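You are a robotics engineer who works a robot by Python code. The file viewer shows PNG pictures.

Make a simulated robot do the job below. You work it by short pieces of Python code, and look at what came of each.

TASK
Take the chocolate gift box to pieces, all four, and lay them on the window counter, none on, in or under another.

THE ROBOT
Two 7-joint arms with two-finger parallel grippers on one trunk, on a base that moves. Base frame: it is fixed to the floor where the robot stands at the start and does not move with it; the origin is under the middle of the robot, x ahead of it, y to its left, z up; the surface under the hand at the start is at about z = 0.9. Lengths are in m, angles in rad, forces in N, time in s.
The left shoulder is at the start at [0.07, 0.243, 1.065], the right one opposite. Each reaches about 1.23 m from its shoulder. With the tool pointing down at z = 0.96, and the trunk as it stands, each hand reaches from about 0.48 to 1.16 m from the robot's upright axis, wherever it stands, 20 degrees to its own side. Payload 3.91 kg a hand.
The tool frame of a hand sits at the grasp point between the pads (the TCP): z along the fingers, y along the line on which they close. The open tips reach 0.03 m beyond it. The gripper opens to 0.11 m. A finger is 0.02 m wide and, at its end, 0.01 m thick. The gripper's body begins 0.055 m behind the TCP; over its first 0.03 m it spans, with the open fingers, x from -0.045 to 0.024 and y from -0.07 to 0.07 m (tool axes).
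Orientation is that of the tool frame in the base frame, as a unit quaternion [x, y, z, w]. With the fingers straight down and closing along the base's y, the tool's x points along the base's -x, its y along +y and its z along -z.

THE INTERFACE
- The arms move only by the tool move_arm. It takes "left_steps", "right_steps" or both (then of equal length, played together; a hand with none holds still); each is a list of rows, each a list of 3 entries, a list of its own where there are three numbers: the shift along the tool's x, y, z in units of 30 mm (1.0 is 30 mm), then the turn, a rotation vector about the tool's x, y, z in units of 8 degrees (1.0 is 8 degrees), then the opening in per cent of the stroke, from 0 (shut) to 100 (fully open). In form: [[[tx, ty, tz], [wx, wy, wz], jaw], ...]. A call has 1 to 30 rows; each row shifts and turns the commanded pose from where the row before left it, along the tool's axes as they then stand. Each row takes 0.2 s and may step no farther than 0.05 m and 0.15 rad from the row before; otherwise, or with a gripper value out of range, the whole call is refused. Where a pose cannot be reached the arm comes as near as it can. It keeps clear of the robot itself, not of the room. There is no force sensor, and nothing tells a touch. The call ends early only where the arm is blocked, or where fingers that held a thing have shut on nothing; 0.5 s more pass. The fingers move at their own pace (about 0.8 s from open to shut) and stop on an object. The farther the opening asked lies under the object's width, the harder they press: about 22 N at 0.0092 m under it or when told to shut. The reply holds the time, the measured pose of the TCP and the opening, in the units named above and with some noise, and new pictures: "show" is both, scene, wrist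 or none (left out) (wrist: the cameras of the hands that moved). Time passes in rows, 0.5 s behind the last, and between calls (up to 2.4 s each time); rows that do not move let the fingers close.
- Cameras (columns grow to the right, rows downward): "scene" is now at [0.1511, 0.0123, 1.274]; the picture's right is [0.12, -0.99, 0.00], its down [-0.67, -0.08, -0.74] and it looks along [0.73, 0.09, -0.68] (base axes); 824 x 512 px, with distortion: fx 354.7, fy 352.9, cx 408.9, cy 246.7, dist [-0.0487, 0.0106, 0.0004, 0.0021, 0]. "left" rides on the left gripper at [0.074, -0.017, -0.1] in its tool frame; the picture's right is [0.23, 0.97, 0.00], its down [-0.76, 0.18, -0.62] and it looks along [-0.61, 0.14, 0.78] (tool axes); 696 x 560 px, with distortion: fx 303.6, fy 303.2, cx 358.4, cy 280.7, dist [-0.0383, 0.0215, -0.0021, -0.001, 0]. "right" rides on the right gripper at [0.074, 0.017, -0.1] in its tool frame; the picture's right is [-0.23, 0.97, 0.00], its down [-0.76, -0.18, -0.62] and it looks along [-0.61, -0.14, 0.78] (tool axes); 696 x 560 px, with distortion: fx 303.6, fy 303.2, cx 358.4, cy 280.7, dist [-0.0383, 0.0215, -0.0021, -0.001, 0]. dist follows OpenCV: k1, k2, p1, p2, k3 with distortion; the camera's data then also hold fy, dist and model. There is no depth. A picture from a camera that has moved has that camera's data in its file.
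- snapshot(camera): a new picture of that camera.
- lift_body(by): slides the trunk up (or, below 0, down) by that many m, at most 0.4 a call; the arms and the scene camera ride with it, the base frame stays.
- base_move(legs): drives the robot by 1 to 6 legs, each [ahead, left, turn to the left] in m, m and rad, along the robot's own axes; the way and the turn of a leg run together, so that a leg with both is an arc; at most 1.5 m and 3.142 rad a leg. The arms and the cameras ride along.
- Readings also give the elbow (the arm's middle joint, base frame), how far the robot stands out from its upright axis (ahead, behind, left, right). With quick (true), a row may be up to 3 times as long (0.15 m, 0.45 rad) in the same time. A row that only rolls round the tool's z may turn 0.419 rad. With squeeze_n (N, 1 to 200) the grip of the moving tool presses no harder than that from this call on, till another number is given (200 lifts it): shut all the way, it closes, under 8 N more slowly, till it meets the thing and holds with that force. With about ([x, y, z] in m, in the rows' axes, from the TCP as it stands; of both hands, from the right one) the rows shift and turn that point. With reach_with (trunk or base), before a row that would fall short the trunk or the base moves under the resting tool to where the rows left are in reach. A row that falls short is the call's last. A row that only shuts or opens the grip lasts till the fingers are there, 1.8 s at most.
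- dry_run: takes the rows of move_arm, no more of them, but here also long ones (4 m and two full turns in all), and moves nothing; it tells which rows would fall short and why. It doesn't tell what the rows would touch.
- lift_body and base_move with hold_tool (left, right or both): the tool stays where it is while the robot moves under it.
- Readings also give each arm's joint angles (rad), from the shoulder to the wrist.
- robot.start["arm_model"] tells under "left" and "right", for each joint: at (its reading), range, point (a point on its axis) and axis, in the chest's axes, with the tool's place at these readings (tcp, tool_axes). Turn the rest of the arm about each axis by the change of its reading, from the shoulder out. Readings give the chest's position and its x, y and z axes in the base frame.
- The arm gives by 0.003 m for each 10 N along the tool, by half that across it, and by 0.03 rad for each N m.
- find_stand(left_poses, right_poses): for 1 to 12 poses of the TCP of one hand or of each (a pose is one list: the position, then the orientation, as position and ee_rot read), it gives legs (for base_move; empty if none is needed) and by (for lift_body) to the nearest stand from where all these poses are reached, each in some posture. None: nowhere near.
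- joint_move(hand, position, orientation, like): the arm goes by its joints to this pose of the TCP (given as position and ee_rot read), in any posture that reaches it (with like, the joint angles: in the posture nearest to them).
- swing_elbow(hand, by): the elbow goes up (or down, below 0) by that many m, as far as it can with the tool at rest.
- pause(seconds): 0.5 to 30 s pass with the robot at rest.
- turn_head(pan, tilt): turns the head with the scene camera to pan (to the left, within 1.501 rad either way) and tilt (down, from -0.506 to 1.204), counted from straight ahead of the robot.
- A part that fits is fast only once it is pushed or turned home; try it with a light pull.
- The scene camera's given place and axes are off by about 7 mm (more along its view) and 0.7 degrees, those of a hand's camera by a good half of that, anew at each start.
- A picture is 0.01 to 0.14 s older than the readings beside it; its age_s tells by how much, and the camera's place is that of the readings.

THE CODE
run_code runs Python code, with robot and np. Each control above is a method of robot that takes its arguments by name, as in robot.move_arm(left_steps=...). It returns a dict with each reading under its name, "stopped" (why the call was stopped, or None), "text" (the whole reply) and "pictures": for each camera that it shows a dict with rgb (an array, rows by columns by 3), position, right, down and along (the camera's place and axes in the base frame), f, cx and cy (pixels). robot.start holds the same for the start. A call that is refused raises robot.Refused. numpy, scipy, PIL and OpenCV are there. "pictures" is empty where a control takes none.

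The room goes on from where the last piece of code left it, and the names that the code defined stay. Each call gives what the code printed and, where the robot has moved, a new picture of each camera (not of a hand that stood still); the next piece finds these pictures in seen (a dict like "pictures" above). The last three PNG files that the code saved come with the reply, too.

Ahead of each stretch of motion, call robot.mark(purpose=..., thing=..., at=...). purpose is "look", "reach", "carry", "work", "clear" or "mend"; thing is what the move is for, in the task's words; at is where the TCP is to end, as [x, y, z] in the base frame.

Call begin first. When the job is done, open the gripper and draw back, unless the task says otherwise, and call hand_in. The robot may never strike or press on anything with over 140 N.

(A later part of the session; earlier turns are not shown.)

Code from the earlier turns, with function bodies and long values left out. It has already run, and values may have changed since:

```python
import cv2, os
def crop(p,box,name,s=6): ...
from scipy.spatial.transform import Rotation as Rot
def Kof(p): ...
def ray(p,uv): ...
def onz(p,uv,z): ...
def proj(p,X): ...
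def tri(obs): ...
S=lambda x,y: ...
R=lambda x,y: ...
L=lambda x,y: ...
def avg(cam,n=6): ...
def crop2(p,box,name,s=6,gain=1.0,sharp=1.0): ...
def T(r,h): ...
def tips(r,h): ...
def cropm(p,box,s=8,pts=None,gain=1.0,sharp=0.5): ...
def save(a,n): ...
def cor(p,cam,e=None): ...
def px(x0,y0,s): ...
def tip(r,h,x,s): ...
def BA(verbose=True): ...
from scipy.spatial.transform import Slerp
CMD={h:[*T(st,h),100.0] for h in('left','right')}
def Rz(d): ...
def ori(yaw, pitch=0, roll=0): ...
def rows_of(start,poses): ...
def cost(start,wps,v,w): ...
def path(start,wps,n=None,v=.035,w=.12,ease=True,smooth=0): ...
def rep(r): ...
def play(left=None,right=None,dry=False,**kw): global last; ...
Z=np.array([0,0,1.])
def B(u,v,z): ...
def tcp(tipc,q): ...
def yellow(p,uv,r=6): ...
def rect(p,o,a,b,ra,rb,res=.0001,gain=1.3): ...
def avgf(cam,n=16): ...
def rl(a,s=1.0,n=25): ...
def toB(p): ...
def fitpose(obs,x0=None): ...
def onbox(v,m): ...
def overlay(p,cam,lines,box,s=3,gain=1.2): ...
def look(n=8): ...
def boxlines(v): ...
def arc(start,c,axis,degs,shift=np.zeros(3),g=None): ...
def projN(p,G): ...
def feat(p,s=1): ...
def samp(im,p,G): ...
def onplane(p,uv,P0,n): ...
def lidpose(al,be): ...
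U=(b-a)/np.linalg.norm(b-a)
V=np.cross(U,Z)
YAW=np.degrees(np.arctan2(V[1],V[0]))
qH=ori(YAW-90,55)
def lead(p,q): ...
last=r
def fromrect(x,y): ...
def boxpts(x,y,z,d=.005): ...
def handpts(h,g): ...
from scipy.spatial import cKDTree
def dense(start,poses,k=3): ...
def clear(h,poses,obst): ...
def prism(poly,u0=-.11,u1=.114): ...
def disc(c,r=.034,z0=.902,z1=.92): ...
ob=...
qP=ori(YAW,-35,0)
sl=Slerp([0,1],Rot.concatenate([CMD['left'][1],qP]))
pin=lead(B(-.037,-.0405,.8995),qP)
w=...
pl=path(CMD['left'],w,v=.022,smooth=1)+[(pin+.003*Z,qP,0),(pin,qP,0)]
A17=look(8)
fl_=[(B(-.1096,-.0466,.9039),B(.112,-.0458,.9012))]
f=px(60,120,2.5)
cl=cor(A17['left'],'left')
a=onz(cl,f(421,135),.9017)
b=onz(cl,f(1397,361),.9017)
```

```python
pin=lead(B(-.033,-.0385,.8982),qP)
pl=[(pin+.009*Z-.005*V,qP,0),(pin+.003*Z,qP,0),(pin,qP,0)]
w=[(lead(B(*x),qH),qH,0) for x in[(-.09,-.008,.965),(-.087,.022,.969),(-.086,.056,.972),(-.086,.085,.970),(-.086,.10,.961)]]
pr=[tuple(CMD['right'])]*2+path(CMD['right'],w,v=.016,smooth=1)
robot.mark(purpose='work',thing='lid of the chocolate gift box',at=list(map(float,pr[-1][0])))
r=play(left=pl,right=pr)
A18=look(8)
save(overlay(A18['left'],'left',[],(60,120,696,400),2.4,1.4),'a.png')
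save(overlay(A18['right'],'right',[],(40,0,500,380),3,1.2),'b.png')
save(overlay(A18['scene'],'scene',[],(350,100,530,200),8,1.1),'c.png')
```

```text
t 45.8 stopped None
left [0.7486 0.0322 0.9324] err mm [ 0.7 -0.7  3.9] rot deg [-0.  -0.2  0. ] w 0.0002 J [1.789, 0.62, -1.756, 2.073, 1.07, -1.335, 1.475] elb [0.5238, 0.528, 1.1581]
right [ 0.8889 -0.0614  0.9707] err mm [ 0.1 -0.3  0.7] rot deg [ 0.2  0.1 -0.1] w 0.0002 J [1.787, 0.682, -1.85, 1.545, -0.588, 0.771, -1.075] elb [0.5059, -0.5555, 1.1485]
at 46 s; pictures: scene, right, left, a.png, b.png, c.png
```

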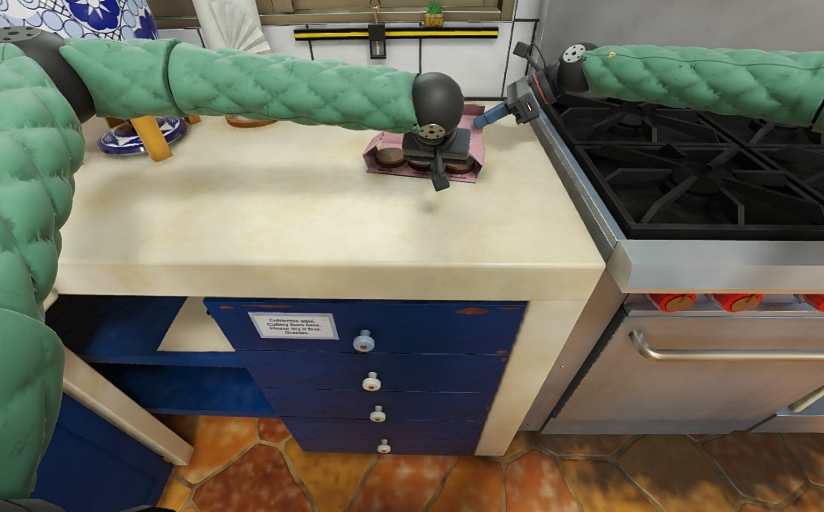

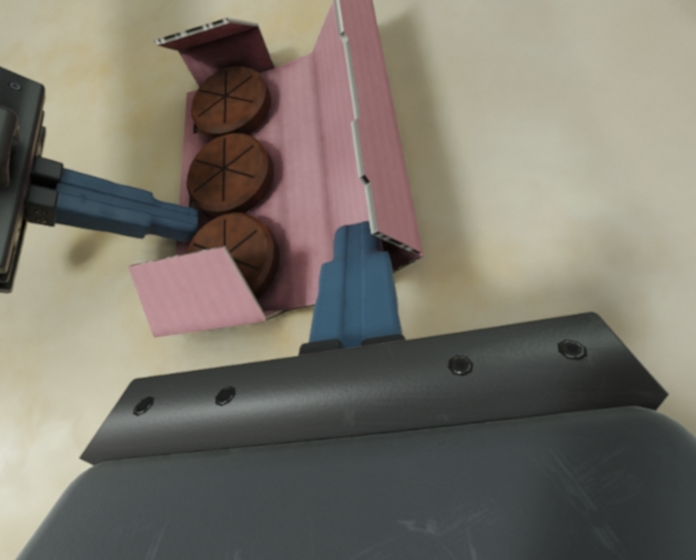

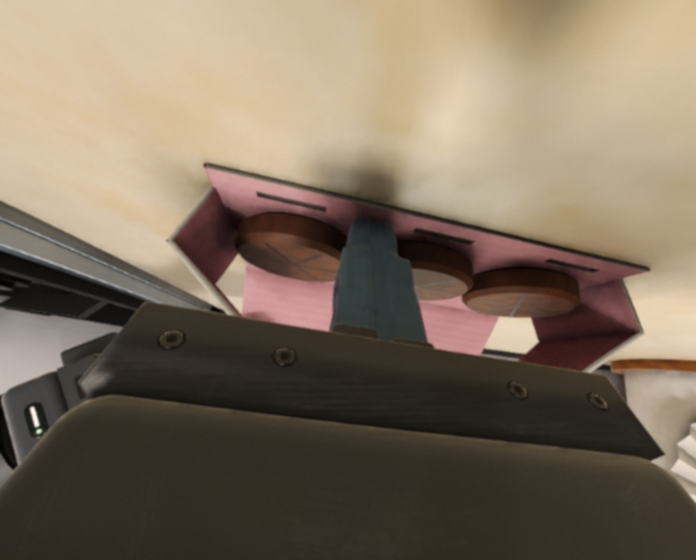

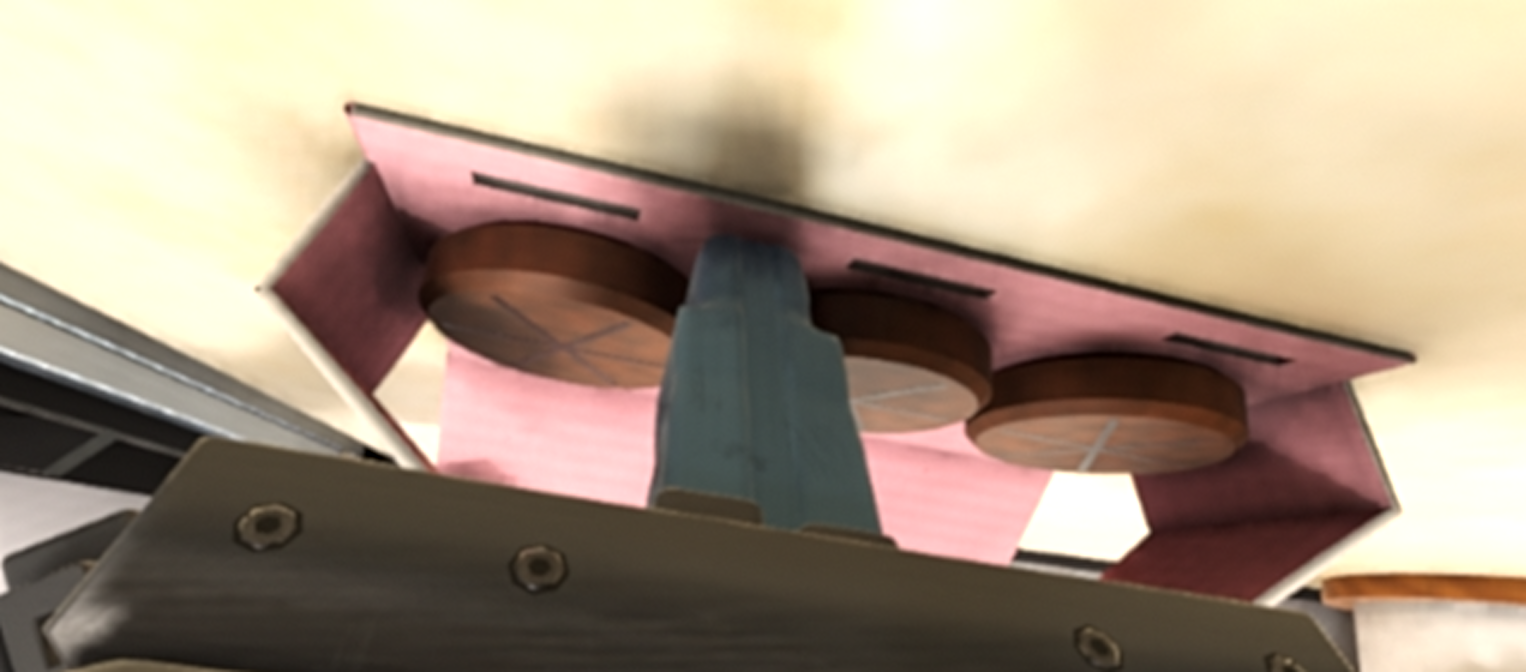

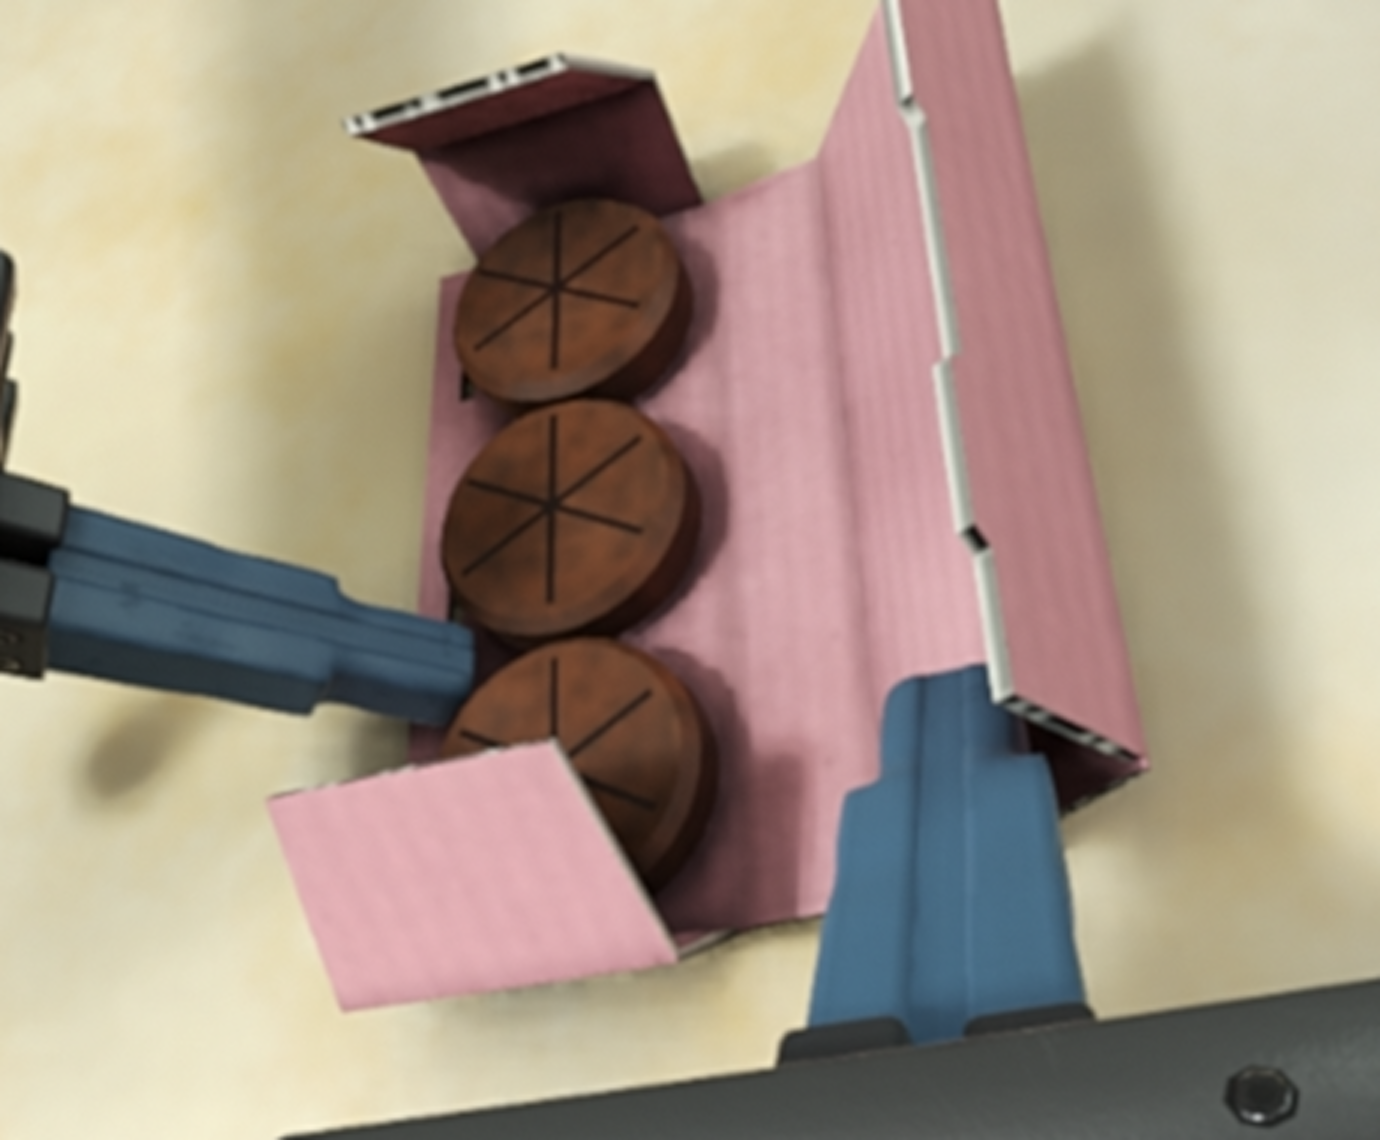

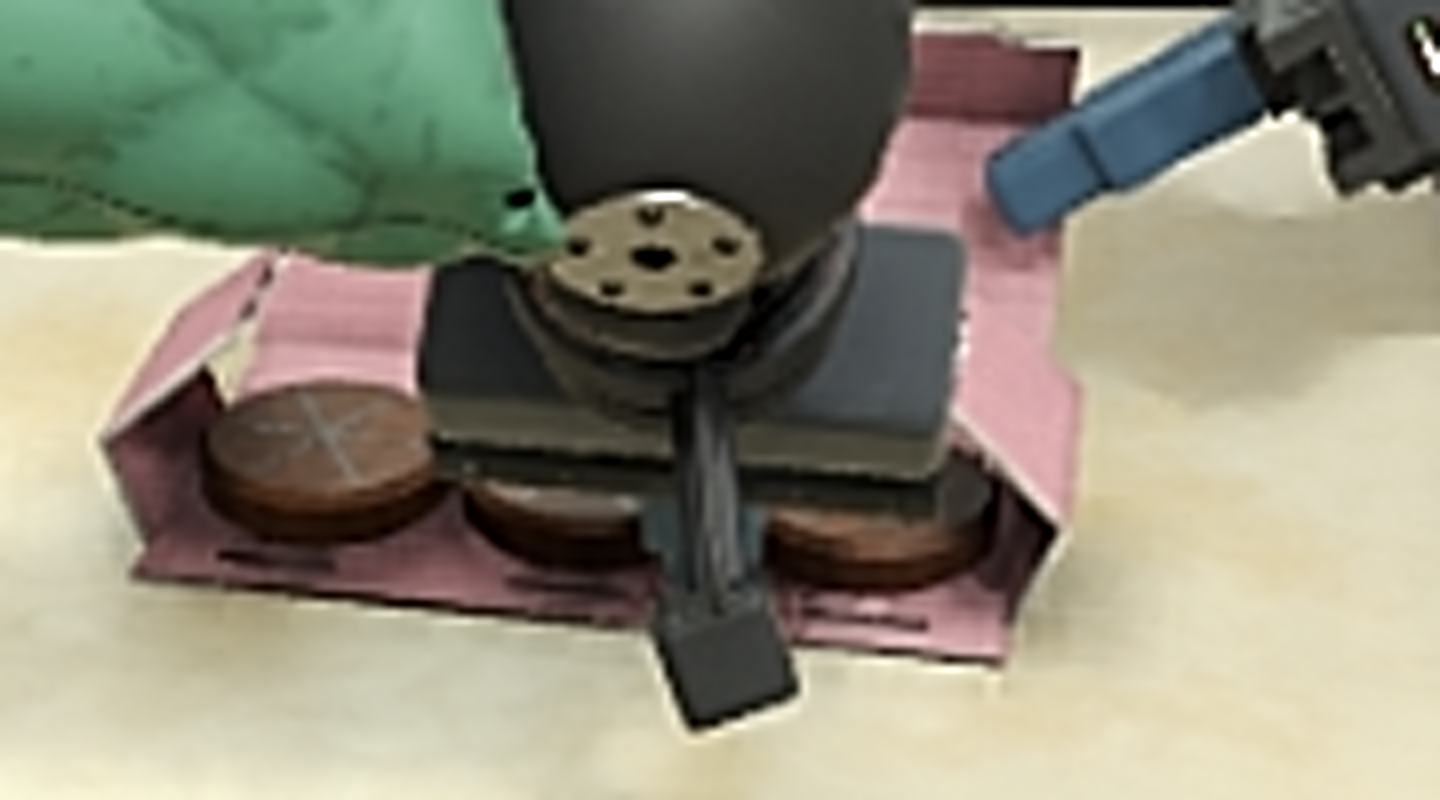

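```python
f=px(60,120,2.4); fr=px(40,0,3); fs=px(350,100,8)
cl,cr,cs_=[cor(A18[c],c) for c in('left','right','scene')]
D={}
for n,ob in dict(L=[(cl,f(1100,443)),(cr,fr(557,287)),(cs_,fs(326,432))],M=[(cl,f(862,402)),(cr,fr(552,505))],R=[(cl,f(568,347)),(cr,fr(555,768))],
  ERt_n=[(cl,f(262,288)),(cr,fr(345,1011)),(cs_,fs(1066,527))],ERf_n=[(cr,fr(268,799)),(cs_,fs(950,415))],ERt_f=[(cr,fr(678,957)),(cs_,fs(1082,390))],
  ELt_n=[(cl,f(1397,510)),(cr,fr(412,149)),(cs_,fs(102,440))],ELf_n=[(cr,fr(348,128)),(cs_,fs(235,338))],ELf_f=[(cr,fr(563,62)),(cs_,fs(278,250))],
  Nb=[(cr,fr(997,702)),(cs_,fs(1078,50))],Tn=[(cr,fr(1148,766)),(cs_,fs(1070,122))]).items():
    y,e=tri(ob);D[n]=y;print(n,toB(y),e)
print('TB',toB(onplane(cr,fr(817,157),B(.114,0,0),U)),'ERf_f',toB(onplane(cr,fr(556,739),B(0,.041,0),V)))
a=rect(cr,B(0,0,.92),-U,V,(-.14,.14),(-.06,.07),res=.0002,gain=1.4)
for x in range(0,1400,50): cv2.line(a,(x,0),(x,8 if x%250!=200 else 25),(0,0,255),1)
for k in 'LMR':
    u,v_,z=toB(D[k]); cv2.circle(a,(int((.14-u)/.0002),int((.07-v_)/.0002)),int(.033/.0002),(0,255,0),1)
save(a,'a.png')
```

```text
L [0.0736 0.0045 0.9171] [array([-0.1,  1.4]), array([ 0.2, -0.2]), array([0.1, 0.5])]
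M [0.0046 0.0029 0.9171] [array([-1.3, -1.6]), array([-0.7, -1.7])]
R [-0.0678  0.005   0.9176] [array([-0.2, -0.2]), array([-0. , -0.2])]
ERt_n [-0.1183 -0.0329  0.9305] [array([0.4, 1.3]), array([0. , 0.4]), array([-0.1,  0.3])]
ERf_n [-0.0852 -0.0274  0.9562] [array([0.4, 5.2]), array([-1.3, -0.7])]
ERt_f [-0.1187  0.039   0.9305] [array([0. , 1.2]), array([-0.3, -0.1])]
ELt_n [ 0.1221 -0.0314  0.9303] [array([ 1.1, -0.4]), array([-0.2, -1.2]), array([0.4, 0.2])]
ELf_n [ 0.088  -0.0236  0.9572] [array([-0.3, -0.9]), array([0.1, 0.2])]
ELf_f [0.091  0.0308 0.9552] [array([-0.2, -0.8]), array([0.1, 0.2])]
Nb [-0.1079  0.11    0.9913] [array([-0. , -0.9]), array([0.1, 0.1])]
Tn [-0.1089  0.1278  0.9643] [array([-0. , -1.8]), array([0.3, 0.2])]
TB [0.114  0.0766 0.9026] ERf_f [-0.0907  0.041   0.972 ]
at 46 s; pictures: a.png
```

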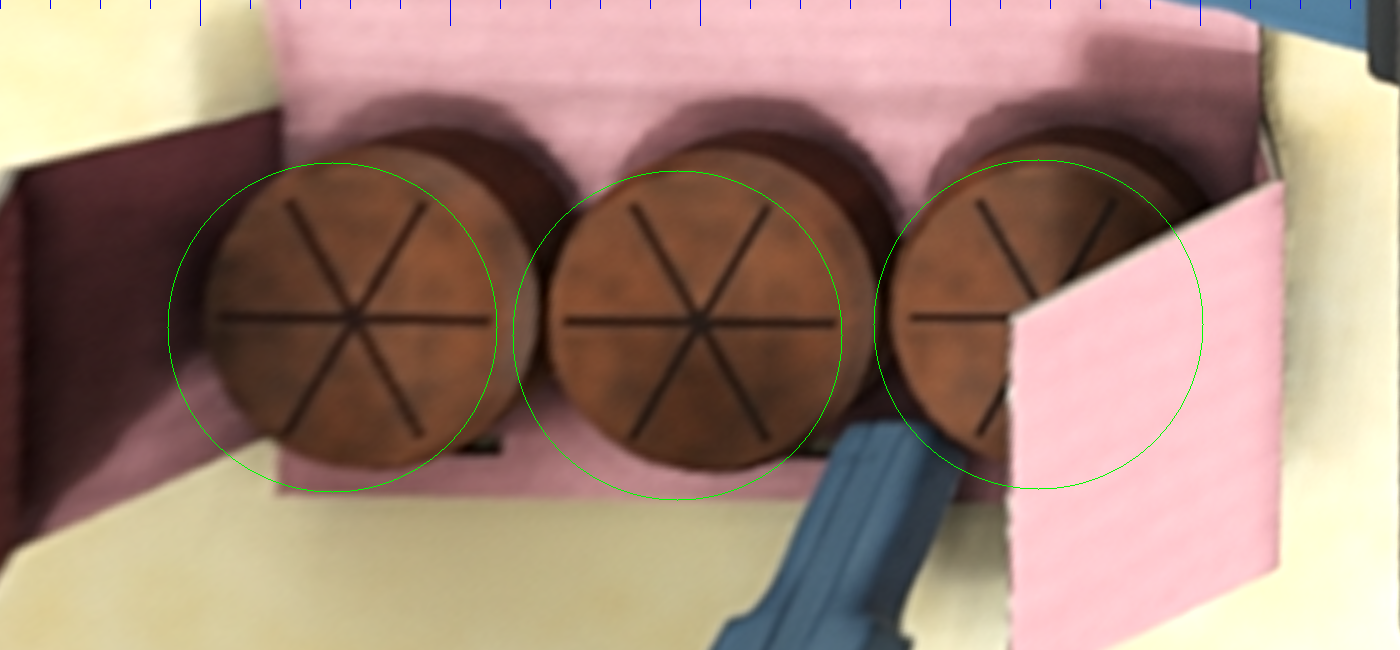

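```python
pr=[(lead(B(*x),qH),qH,0) for x in[(-.086,.107,.955),(-.086,.114,.946),(-.086,.118,.940)]]
robot.mark(purpose='work',thing='lid of the chocolate gift box',at=list(map(float,pr[-1][0])))
r=play(right=pr)
w=[(lead(B(*x),qH),qH,0) for x in[(-.087,.10,.966),(-.092,.072,.982)]]
pr=path(CMD['right'],w,v=.02,smooth=1)
robot.mark(purpose='clear',thing='lid of the chocolate gift box',at=list(map(float,pr[-1][0])))
r=play(right=pr)
A19=look(6)
save(overlay(A19['scene'],'scene',[],(350,90,530,200),8,1.1),'c.png')
save(rect(cor(A19['right'],'right'),B(-.108,0,.9),V,Z,(-.06,.18),(-.01,.12),gain=1.2,res=.0002),'b.png')
```

```text
t 46.9 stopped None
left [0.7486 0.0322 0.9324] err mm [ 0.7 -0.7  3.9] rot deg [-0.  -0.2  0. ] w 0.0002 J [1.789, 0.62, -1.756, 2.073, 1.072, -1.335, 1.475] elb [0.5238, 0.528, 1.1581]
right [ 0.9078 -0.0641  0.9503] err mm [ 1.  -1.6  1.3] rot deg [ 0.1  0.  -0. ] w 0.0002 J [1.759, 0.66, -1.855, 1.489, -0.565, 0.782, -1.126] elb [0.5117, -0.5442, 1.1413]
t 48.3 stopped None
left [0.7486 0.0322 0.9324] err mm [ 0.7 -0.7  3.9] rot deg [-0.  -0.2  0. ] w 0.0002 J [1.789, 0.62, -1.756, 2.073, 1.072, -1.335, 1.475] elb [0.5238, 0.528, 1.1581]
right [ 0.8617 -0.0659  0.991 ] err mm [ 1.3 -0.9 -0. ] rot deg [-0.1  0.1 -0.1] w 0.0002 J [1.833, 0.721, -1.866, 1.623, -0.599, 0.75, -1.031] elb [0.4851, -0.5773, 1.1678]
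at 48 s; pictures: scene, right, c.png, b.png
```

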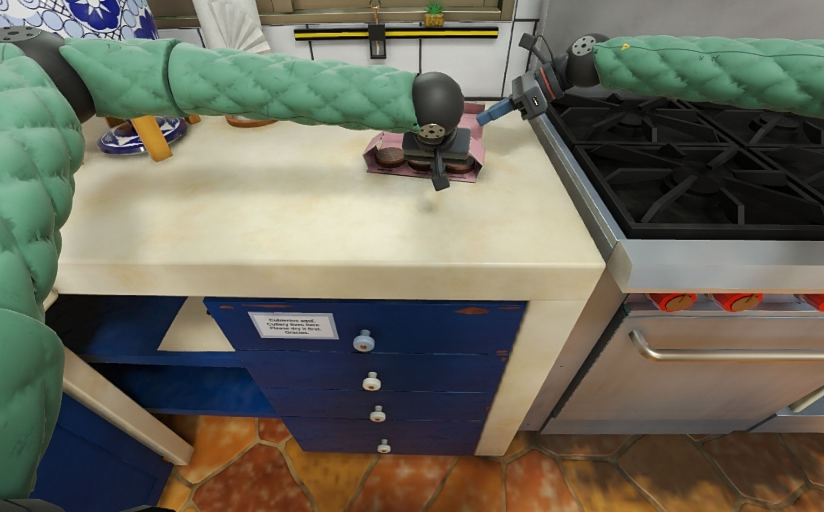

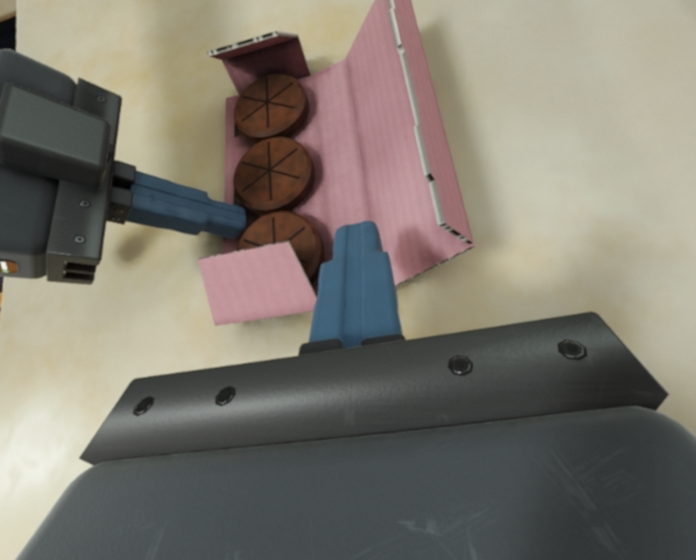

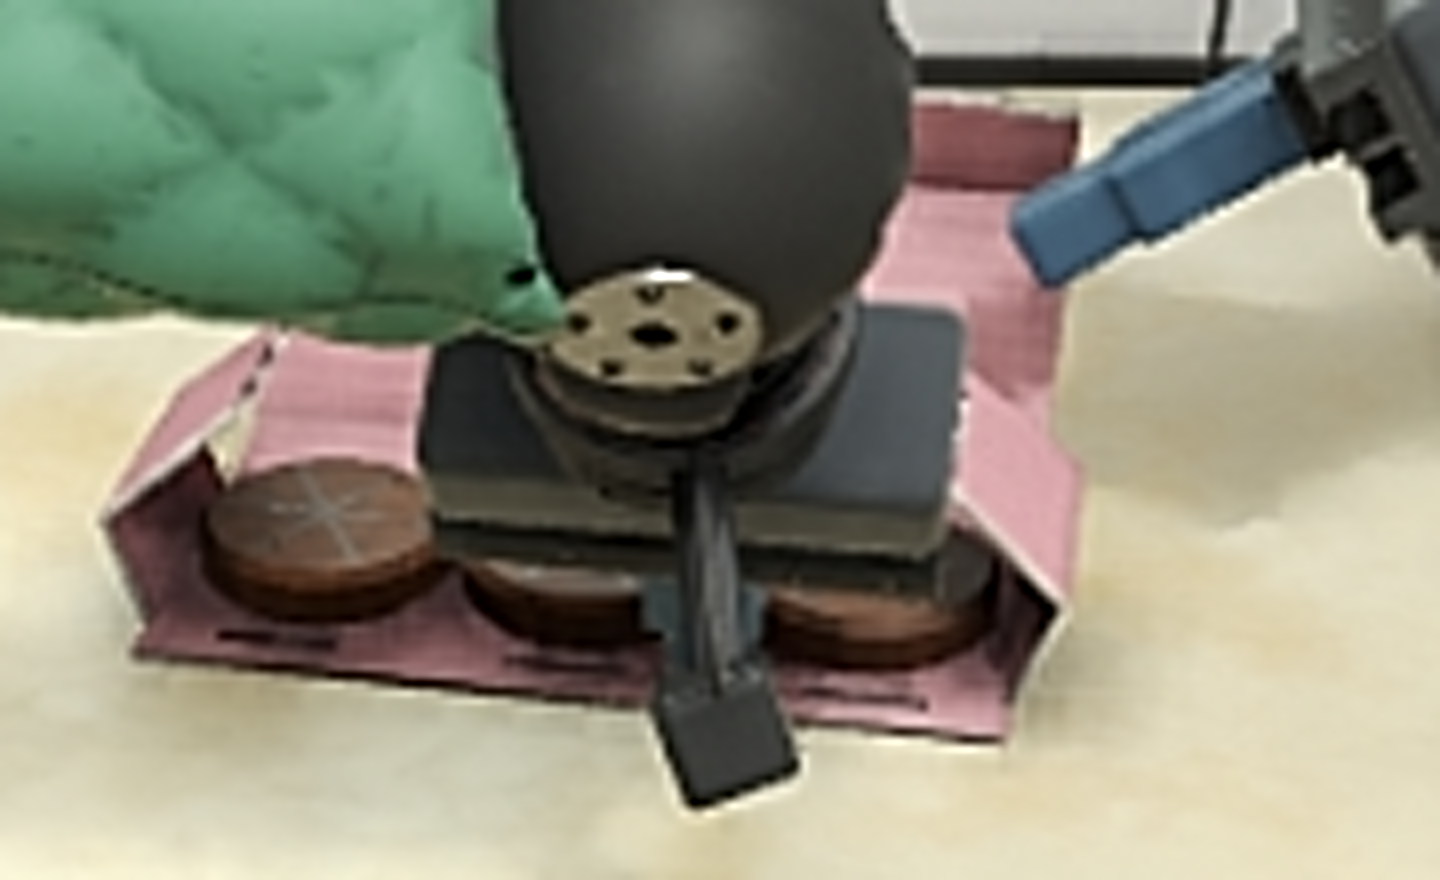

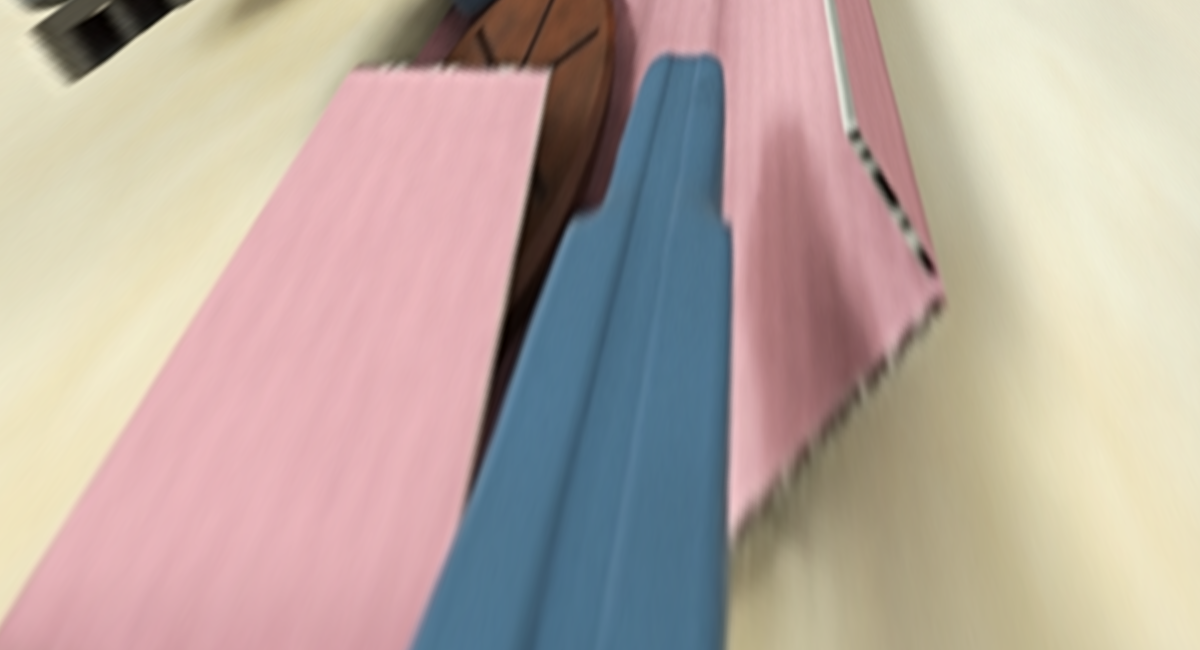

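```python
cr=cor(A19['right'],'right'); tb_=toB(onplane(cr,(346,61),B(.114,0,0),U)); print(tb_)
def quad(a,b,c,d): return np.array([(np.array(a)*(1-s)+np.array(b)*s)*(1-t)+(np.array(d)*(1-s)+np.array(c)*s)*t for s in np.linspace(0,1,25) for t in np.linspace(0,1,18)])
carton=np.vstack([prism([(tb_[1],tb_[2]),(.127,.966),(.108,.996)]),
 quad(B(-.118,-.033,.93),B(-.118,.04,.93),B(-.084,.032,.957),B(-.084,-.026,.957)),quad(B(-.118,-.033,.93),B(-.118,.04,.93),B(-.106,.04,.903),B(-.106,-.033,.903)),
 quad(B(.122,-.032,.93),B(.122,.041,.93),B(.088,.032,.957),B(.088,-.024,.957)),quad(B(.122,-.032,.93),B(.122,.041,.93),B(.111,.041,.903),B(.111,-.032,.903))])
DC=dict(R=B(-.0675,.005,0),M=B(.0035,.0037,0),L=B(.0733,.0047,0))
qG=ori(YAW-90,0)
sl=Slerp([0,1],Rot.concatenate([qP,qG]))
w=[(tcp(B(-.033,-.036,.925),sl(.04)),sl(.04),0),(tcp(B(-.04,-.018,.958),sl(.5)),sl(.5),35),(tcp(B(-.06,.002,.955),sl(.93)),sl(.93),76),(tcp(DC['R']+.932*Z+.002*U,qG),qG,76)]
pl=path(CMD['left'],w,v=.022,w=.135,smooth=1)
qO=ori(YAW-90,30)
pr=path(CMD['right'],[(lead(B(-.13,.062,1.0),qH),qH,20),(lead(B(-.23,.0,1.07),qO),qO,100)],n=8,smooth=1)
clear('left',pl,np.vstack([carton]+[disc(c,.033,.902,.917) for c in DC.values()]))
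for i,(a,b) in enumerate(zip(pl,pr+[pr[-1]]*20)):
    print(i,round(cKDTree(a[0]+a[1].apply(np.vstack(handpts('left',a[2])))).query(b[0]+b[1].apply(np.vstack(handpts('right',b[2]))))[0].min(),3),end='; ')
clear('right',pr[:4],carton)
r=play(left=pl,right=pr,dry=True)
```

```text
[0.114  0.0767 0.9024]
0 tip [-0.033 -0.033  0.915] fing 6.2 body 54.4  minz 0.9090 0.955
1 tip [-0.034 -0.033  0.925] fing 13.8 body 64.0  minz 0.9195 0.969
2 tip [-0.035 -0.031  0.933] fing 17.2 body 70.0  minz 0.9267 0.981
3 tip [-0.037 -0.028  0.938] fing 19.2 body 73.7  minz 0.9319 0.992
4 tip [-0.038 -0.025  0.943] fing 24.0 body 77.4  minz 0.9371 1.001
5 tip [-0.039 -0.023  0.949] fing 21.0 body 81.5  minz 0.9423 1.008
6 tip [-0.04  -0.02   0.954] fing 18.0 body 85.6  minz 0.9472 1.015
7 tip [-0.042 -0.017  0.957] fing 15.8 body 87.5  minz 0.9501 1.021
8 tip [-0.045 -0.013  0.957] fing 14.5 body 86.4  minz 0.9506 1.024
9 tip [-0.049 -0.01   0.956] fing 13.4 body 79.0  minz 0.9504 1.027
10 tip [-0.052 -0.006  0.956] fing 12.7 body 72.3  minz 0.9506 1.029
11 tip [-0.056 -0.003  0.955] fing 13.6 body 66.2  minz 0.9513 1.033
12 tip [-0.059  0.001  0.952] fing 15.5 body 58.2  minz 0.9493 1.032
13 tip [-0.063  0.003  0.943] fing 15.8 body 47.6  minz 0.9418 1.026
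14 tip [-0.066  0.005  0.932] fing 13.2 body 39.1  minz 0.9320 1.017
0 0.087; 1 0.094; 2 0.086; 3 0.08; 4 0.083; 5 0.094; 6 0.11; 7 0.122; 8 0.121; 9 0.12; 10 0.12; 11 0.121; 12 0.121; 13 0.113; 14 0.109; 0 tip [-0.112  0.068  0.981] fing 25.1 body 77.8  minz 0.9724 0.992
1 tip [-0.131  0.062  0.991] fing 30.5 body 99.3  minz 0.9828 1.003
2 tip [-0.151  0.052  1.003] fing 47.4 body 121.8  minz 0.9954 1.022
3 tip [-0.171  0.041  1.017] fing 68.1 body 143.2  minz 1.0093 1.043
15 every row is in reach
at 48 s; pictures: scene
```

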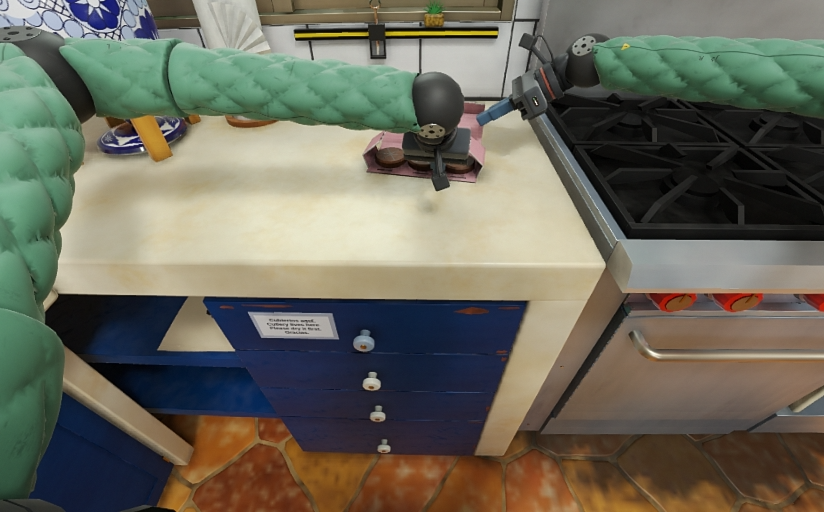

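```python
robot.mark(purpose='reach',thing='right chocolate disc of the gift box',at=list(map(float,tcp(DC['R']+.906*Z,qG))))
r=play(left=pl,right=pr,squeeze_n=10)
A20=look(5)
def circ(c,z,r=.033): 
    p=[np.array([c[0]+r*np.cos(a),c[1]+r*np.sin(a),z]) for a in np.linspace(0,2*np.pi,25)]; return list(zip(p,p[1:]))+[(np.array([c[0],c[1],z])-.003*d,np.array([c[0],c[1],z])+.003*d) for d in(U+V,U-V)]
save(overlay(A20['left'],'left',sum([circ(c,.917,.03) for c in DC.values()],[]),(200,0,560,360),3,1.3),'a.png')
save(overlay(A20['scene'],'scene',[],(350,80,530,200),7,1.1),'c.png')
print(toB(tips(last,'left')))
```

```text
t 51.8 stopped None
left [ 0.798  -0.0042  0.9637] err mm [ 0.2 -0.8  1.7] rot deg [ 0.1 -0.1 -0.2] w 0.0835 J [1.803, 0.45, -1.7, 1.646, 1.766, -1.525, -0.469] elb [0.5631, 0.4452, 1.1721]
right [ 0.7786 -0.1909  1.0913] err mm [-0.3 -0.2  0.3] rot deg [ 0.1  0.1 -0.2] w 0.1096 J [2.213, 0.836, -2.063, 1.766, -0.808, 1.107, -0.782] elb [0.3894, -0.623, 1.2815]
[[-0.0761 -0.0365  0.9336]
 [-0.0561 -0.0364  0.9337]
 [-0.076  -0.0465  0.9336]
 [-0.056  -0.0464  0.9336]
 [-0.0764  0.047   0.9337]
 [-0.0564  0.0471  0.9338]
 [-0.0764  0.057   0.9338]
 [-0.0564  0.0571  0.9338]]
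at 52 s; pictures: scene, right, left, a.png, c.png
```

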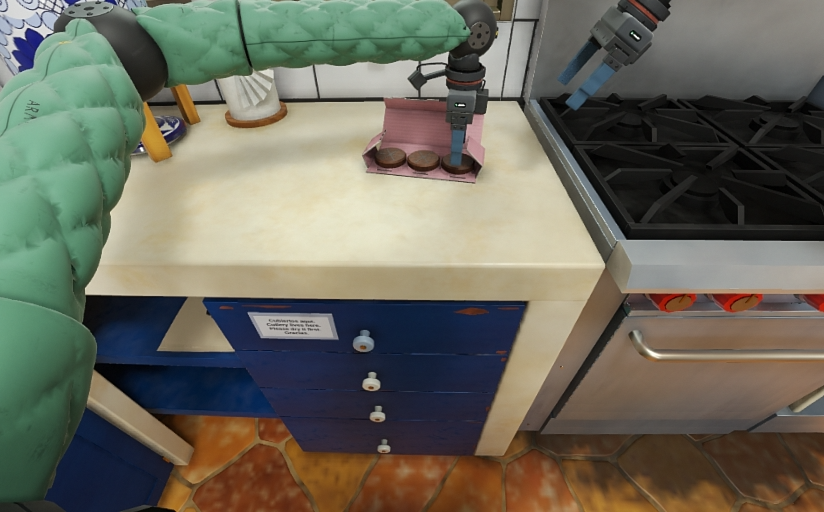

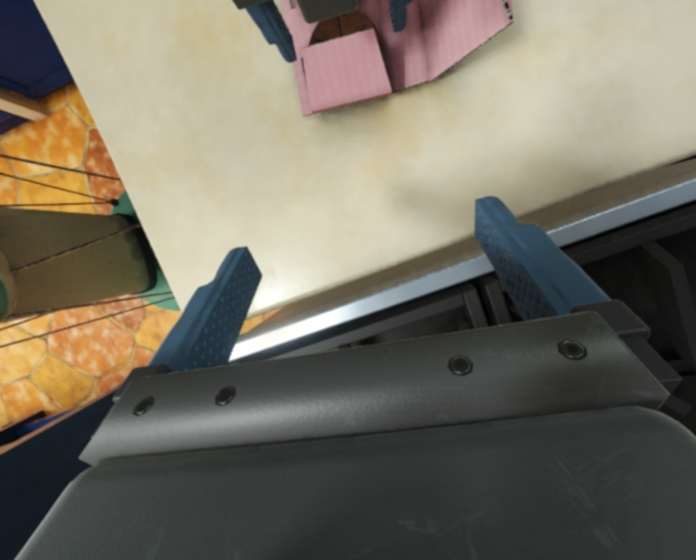

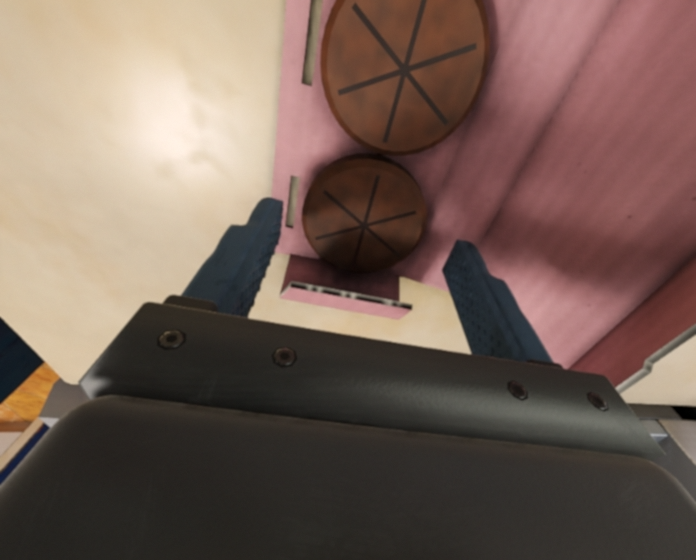

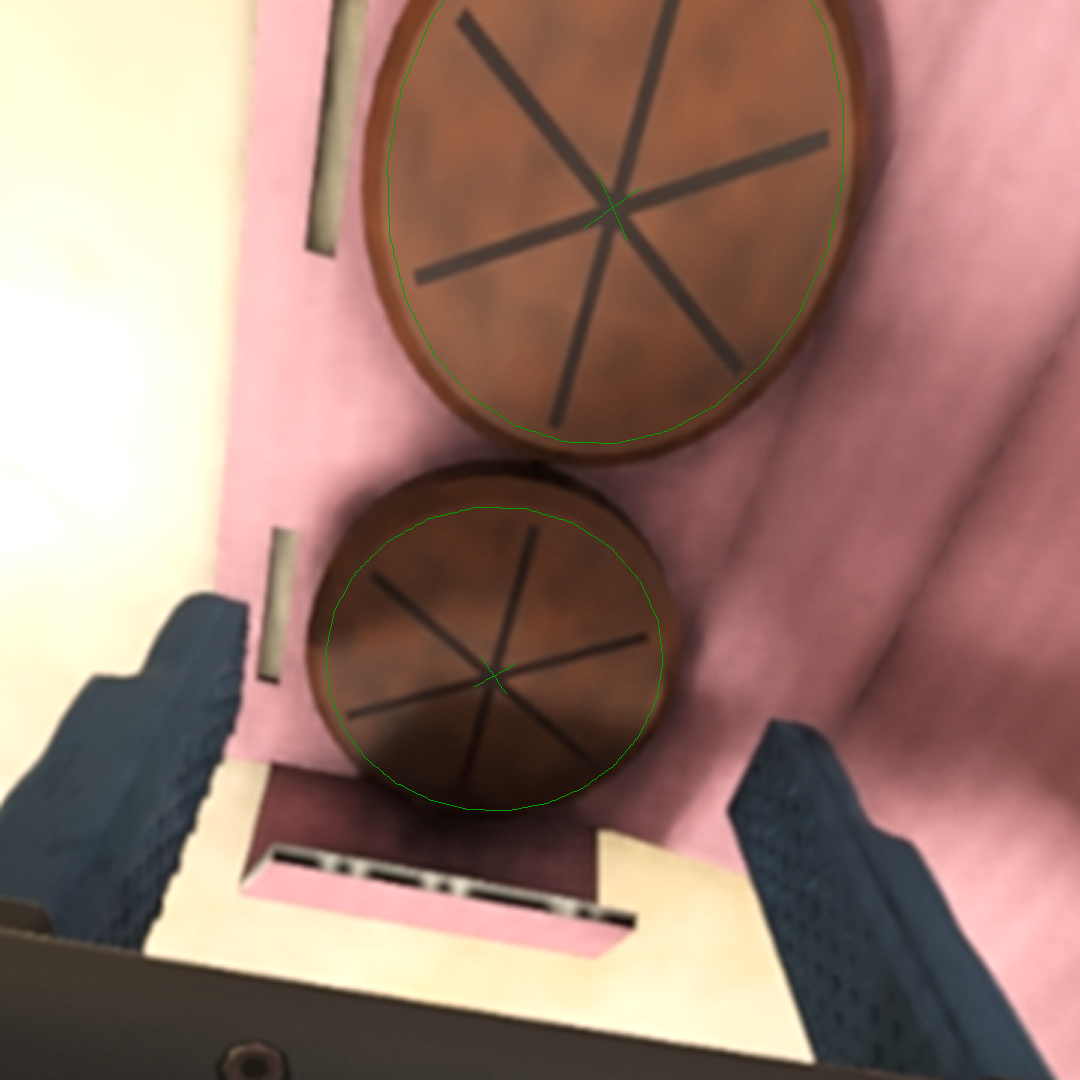

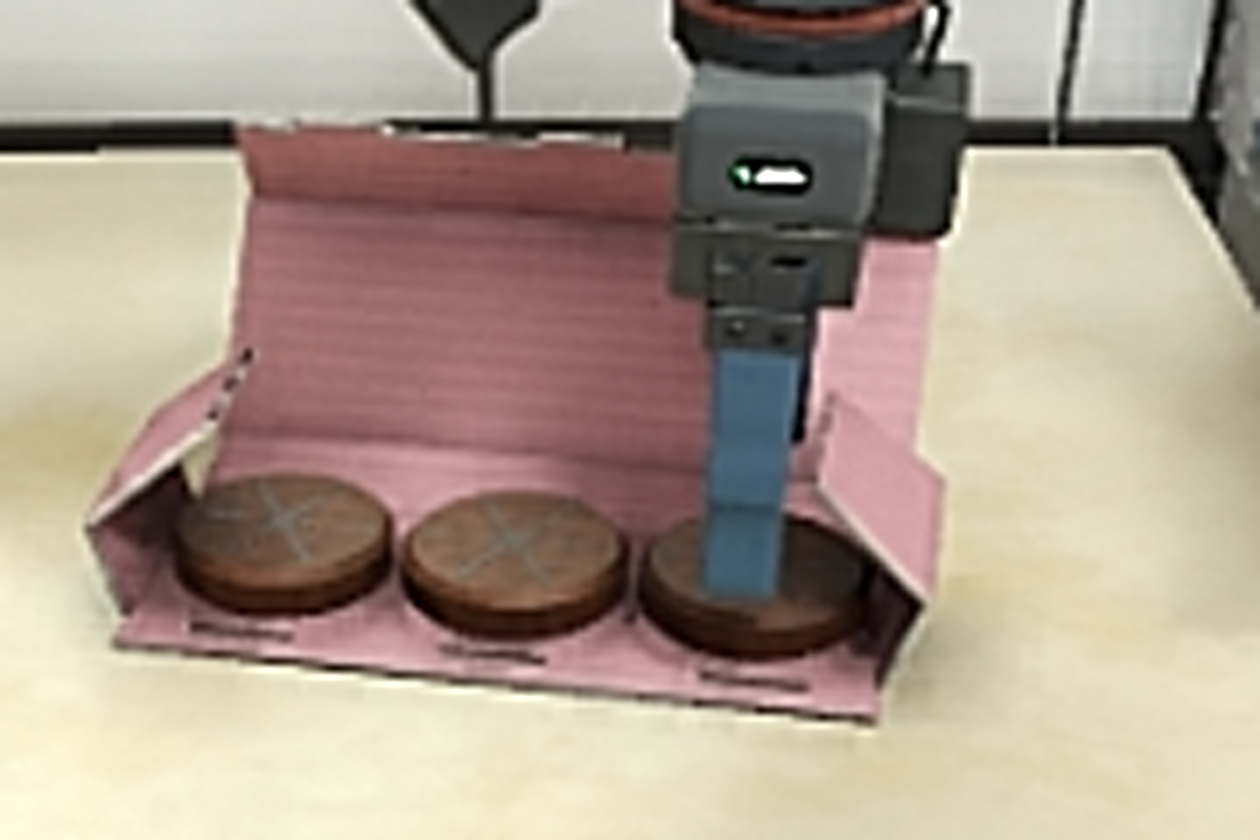

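```python
def G_(c,z): return tcp(np.array([c[0],c[1],z]),qG)
PL=dict(R=B(-.095,-.13,0),M=B(.0035,-.13,0),L=B(.102,-.13,0)); NM=dict(R='right',M='middle',L='left')
ZG=.9036
def carry(k,zg):
    c=DC[k]; d=PL[k]
    robot.mark(purpose='carry',thing=NM[k]+' chocolate disc of the gift box',at=list(map(float,G_(d,zg-.0025))))
    w=[(G_(c-.003*V,zg+.012),qG,0),(G_(c-.065*V,zg+.017),qG,0),(G_(d+.004*V,zg+.013),qG,0),(G_(d,zg+.003),qG,0)]
    p=[(G_(c,zg+.005),qG,0)]; p+=path(p[0],w,v=.024,smooth=1)+[(G_(d,zg-.001),qG,0),(G_(d,zg-.0025),qG,0)]
    return play(left=p)
g=G_(DC['R']+.001*U,ZG)
r=play(left=path(CMD['left'],[(g,qG,76)],n=3)+[(g,qG,0)],squeeze_n=10)
zgrip=r['left_position'][2]
if .06<r['left_grip_width']<.072:
    r=carry('R',ZG); print('dz',r['left_position'][2]-zgrip)
save(overlay(avgf('scene',4),'scene',[],(340,90,540,240),7,1.1),'c.png')
```

```text
t 54.3 stopped None
left [ 0.7981 -0.0047  0.9353] err mm [ 0.3 -0.3  1.7] rot deg [ 0.   0.2 -0. ] w 0.0669 J [1.782, 0.449, -1.723, 1.651, 1.747, -1.492, -0.464] elb [0.5627, 0.4446, 1.1652]
right [ 0.7786 -0.1911  1.0912] err mm [-0.3 -0.4  0.2] rot deg [ 0.1  0.1 -0.2] w 0.1096 J [2.213, 0.836, -2.063, 1.765, -0.808, 1.107, -0.784] elb [0.3928, -0.6241, 1.2816]
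t 56.8 stopped None
left [ 0.6602 -0.0251  0.9333] err mm [-0.8 -2.3  2.2] rot deg [ 0.2  0.2 -0. ] w 0.0668 J [1.81, 0.492, -1.717, 1.962, 1.745, -1.461, -0.201] elb [0.5502, 0.4678, 1.1746]
right [ 0.7801 -0.1915  1.0899] err mm [ 1.2 -0.8 -1.1] rot deg [ 0.1  0.1 -0.2] w 0.1096 J [2.21, 0.838, -2.063, 1.765, -0.808, 1.105, -0.784] elb [0.3922, -0.622, 1.2833]
dz -0.0020000000000000018
at 57 s; pictures: scene, left, c.png
```

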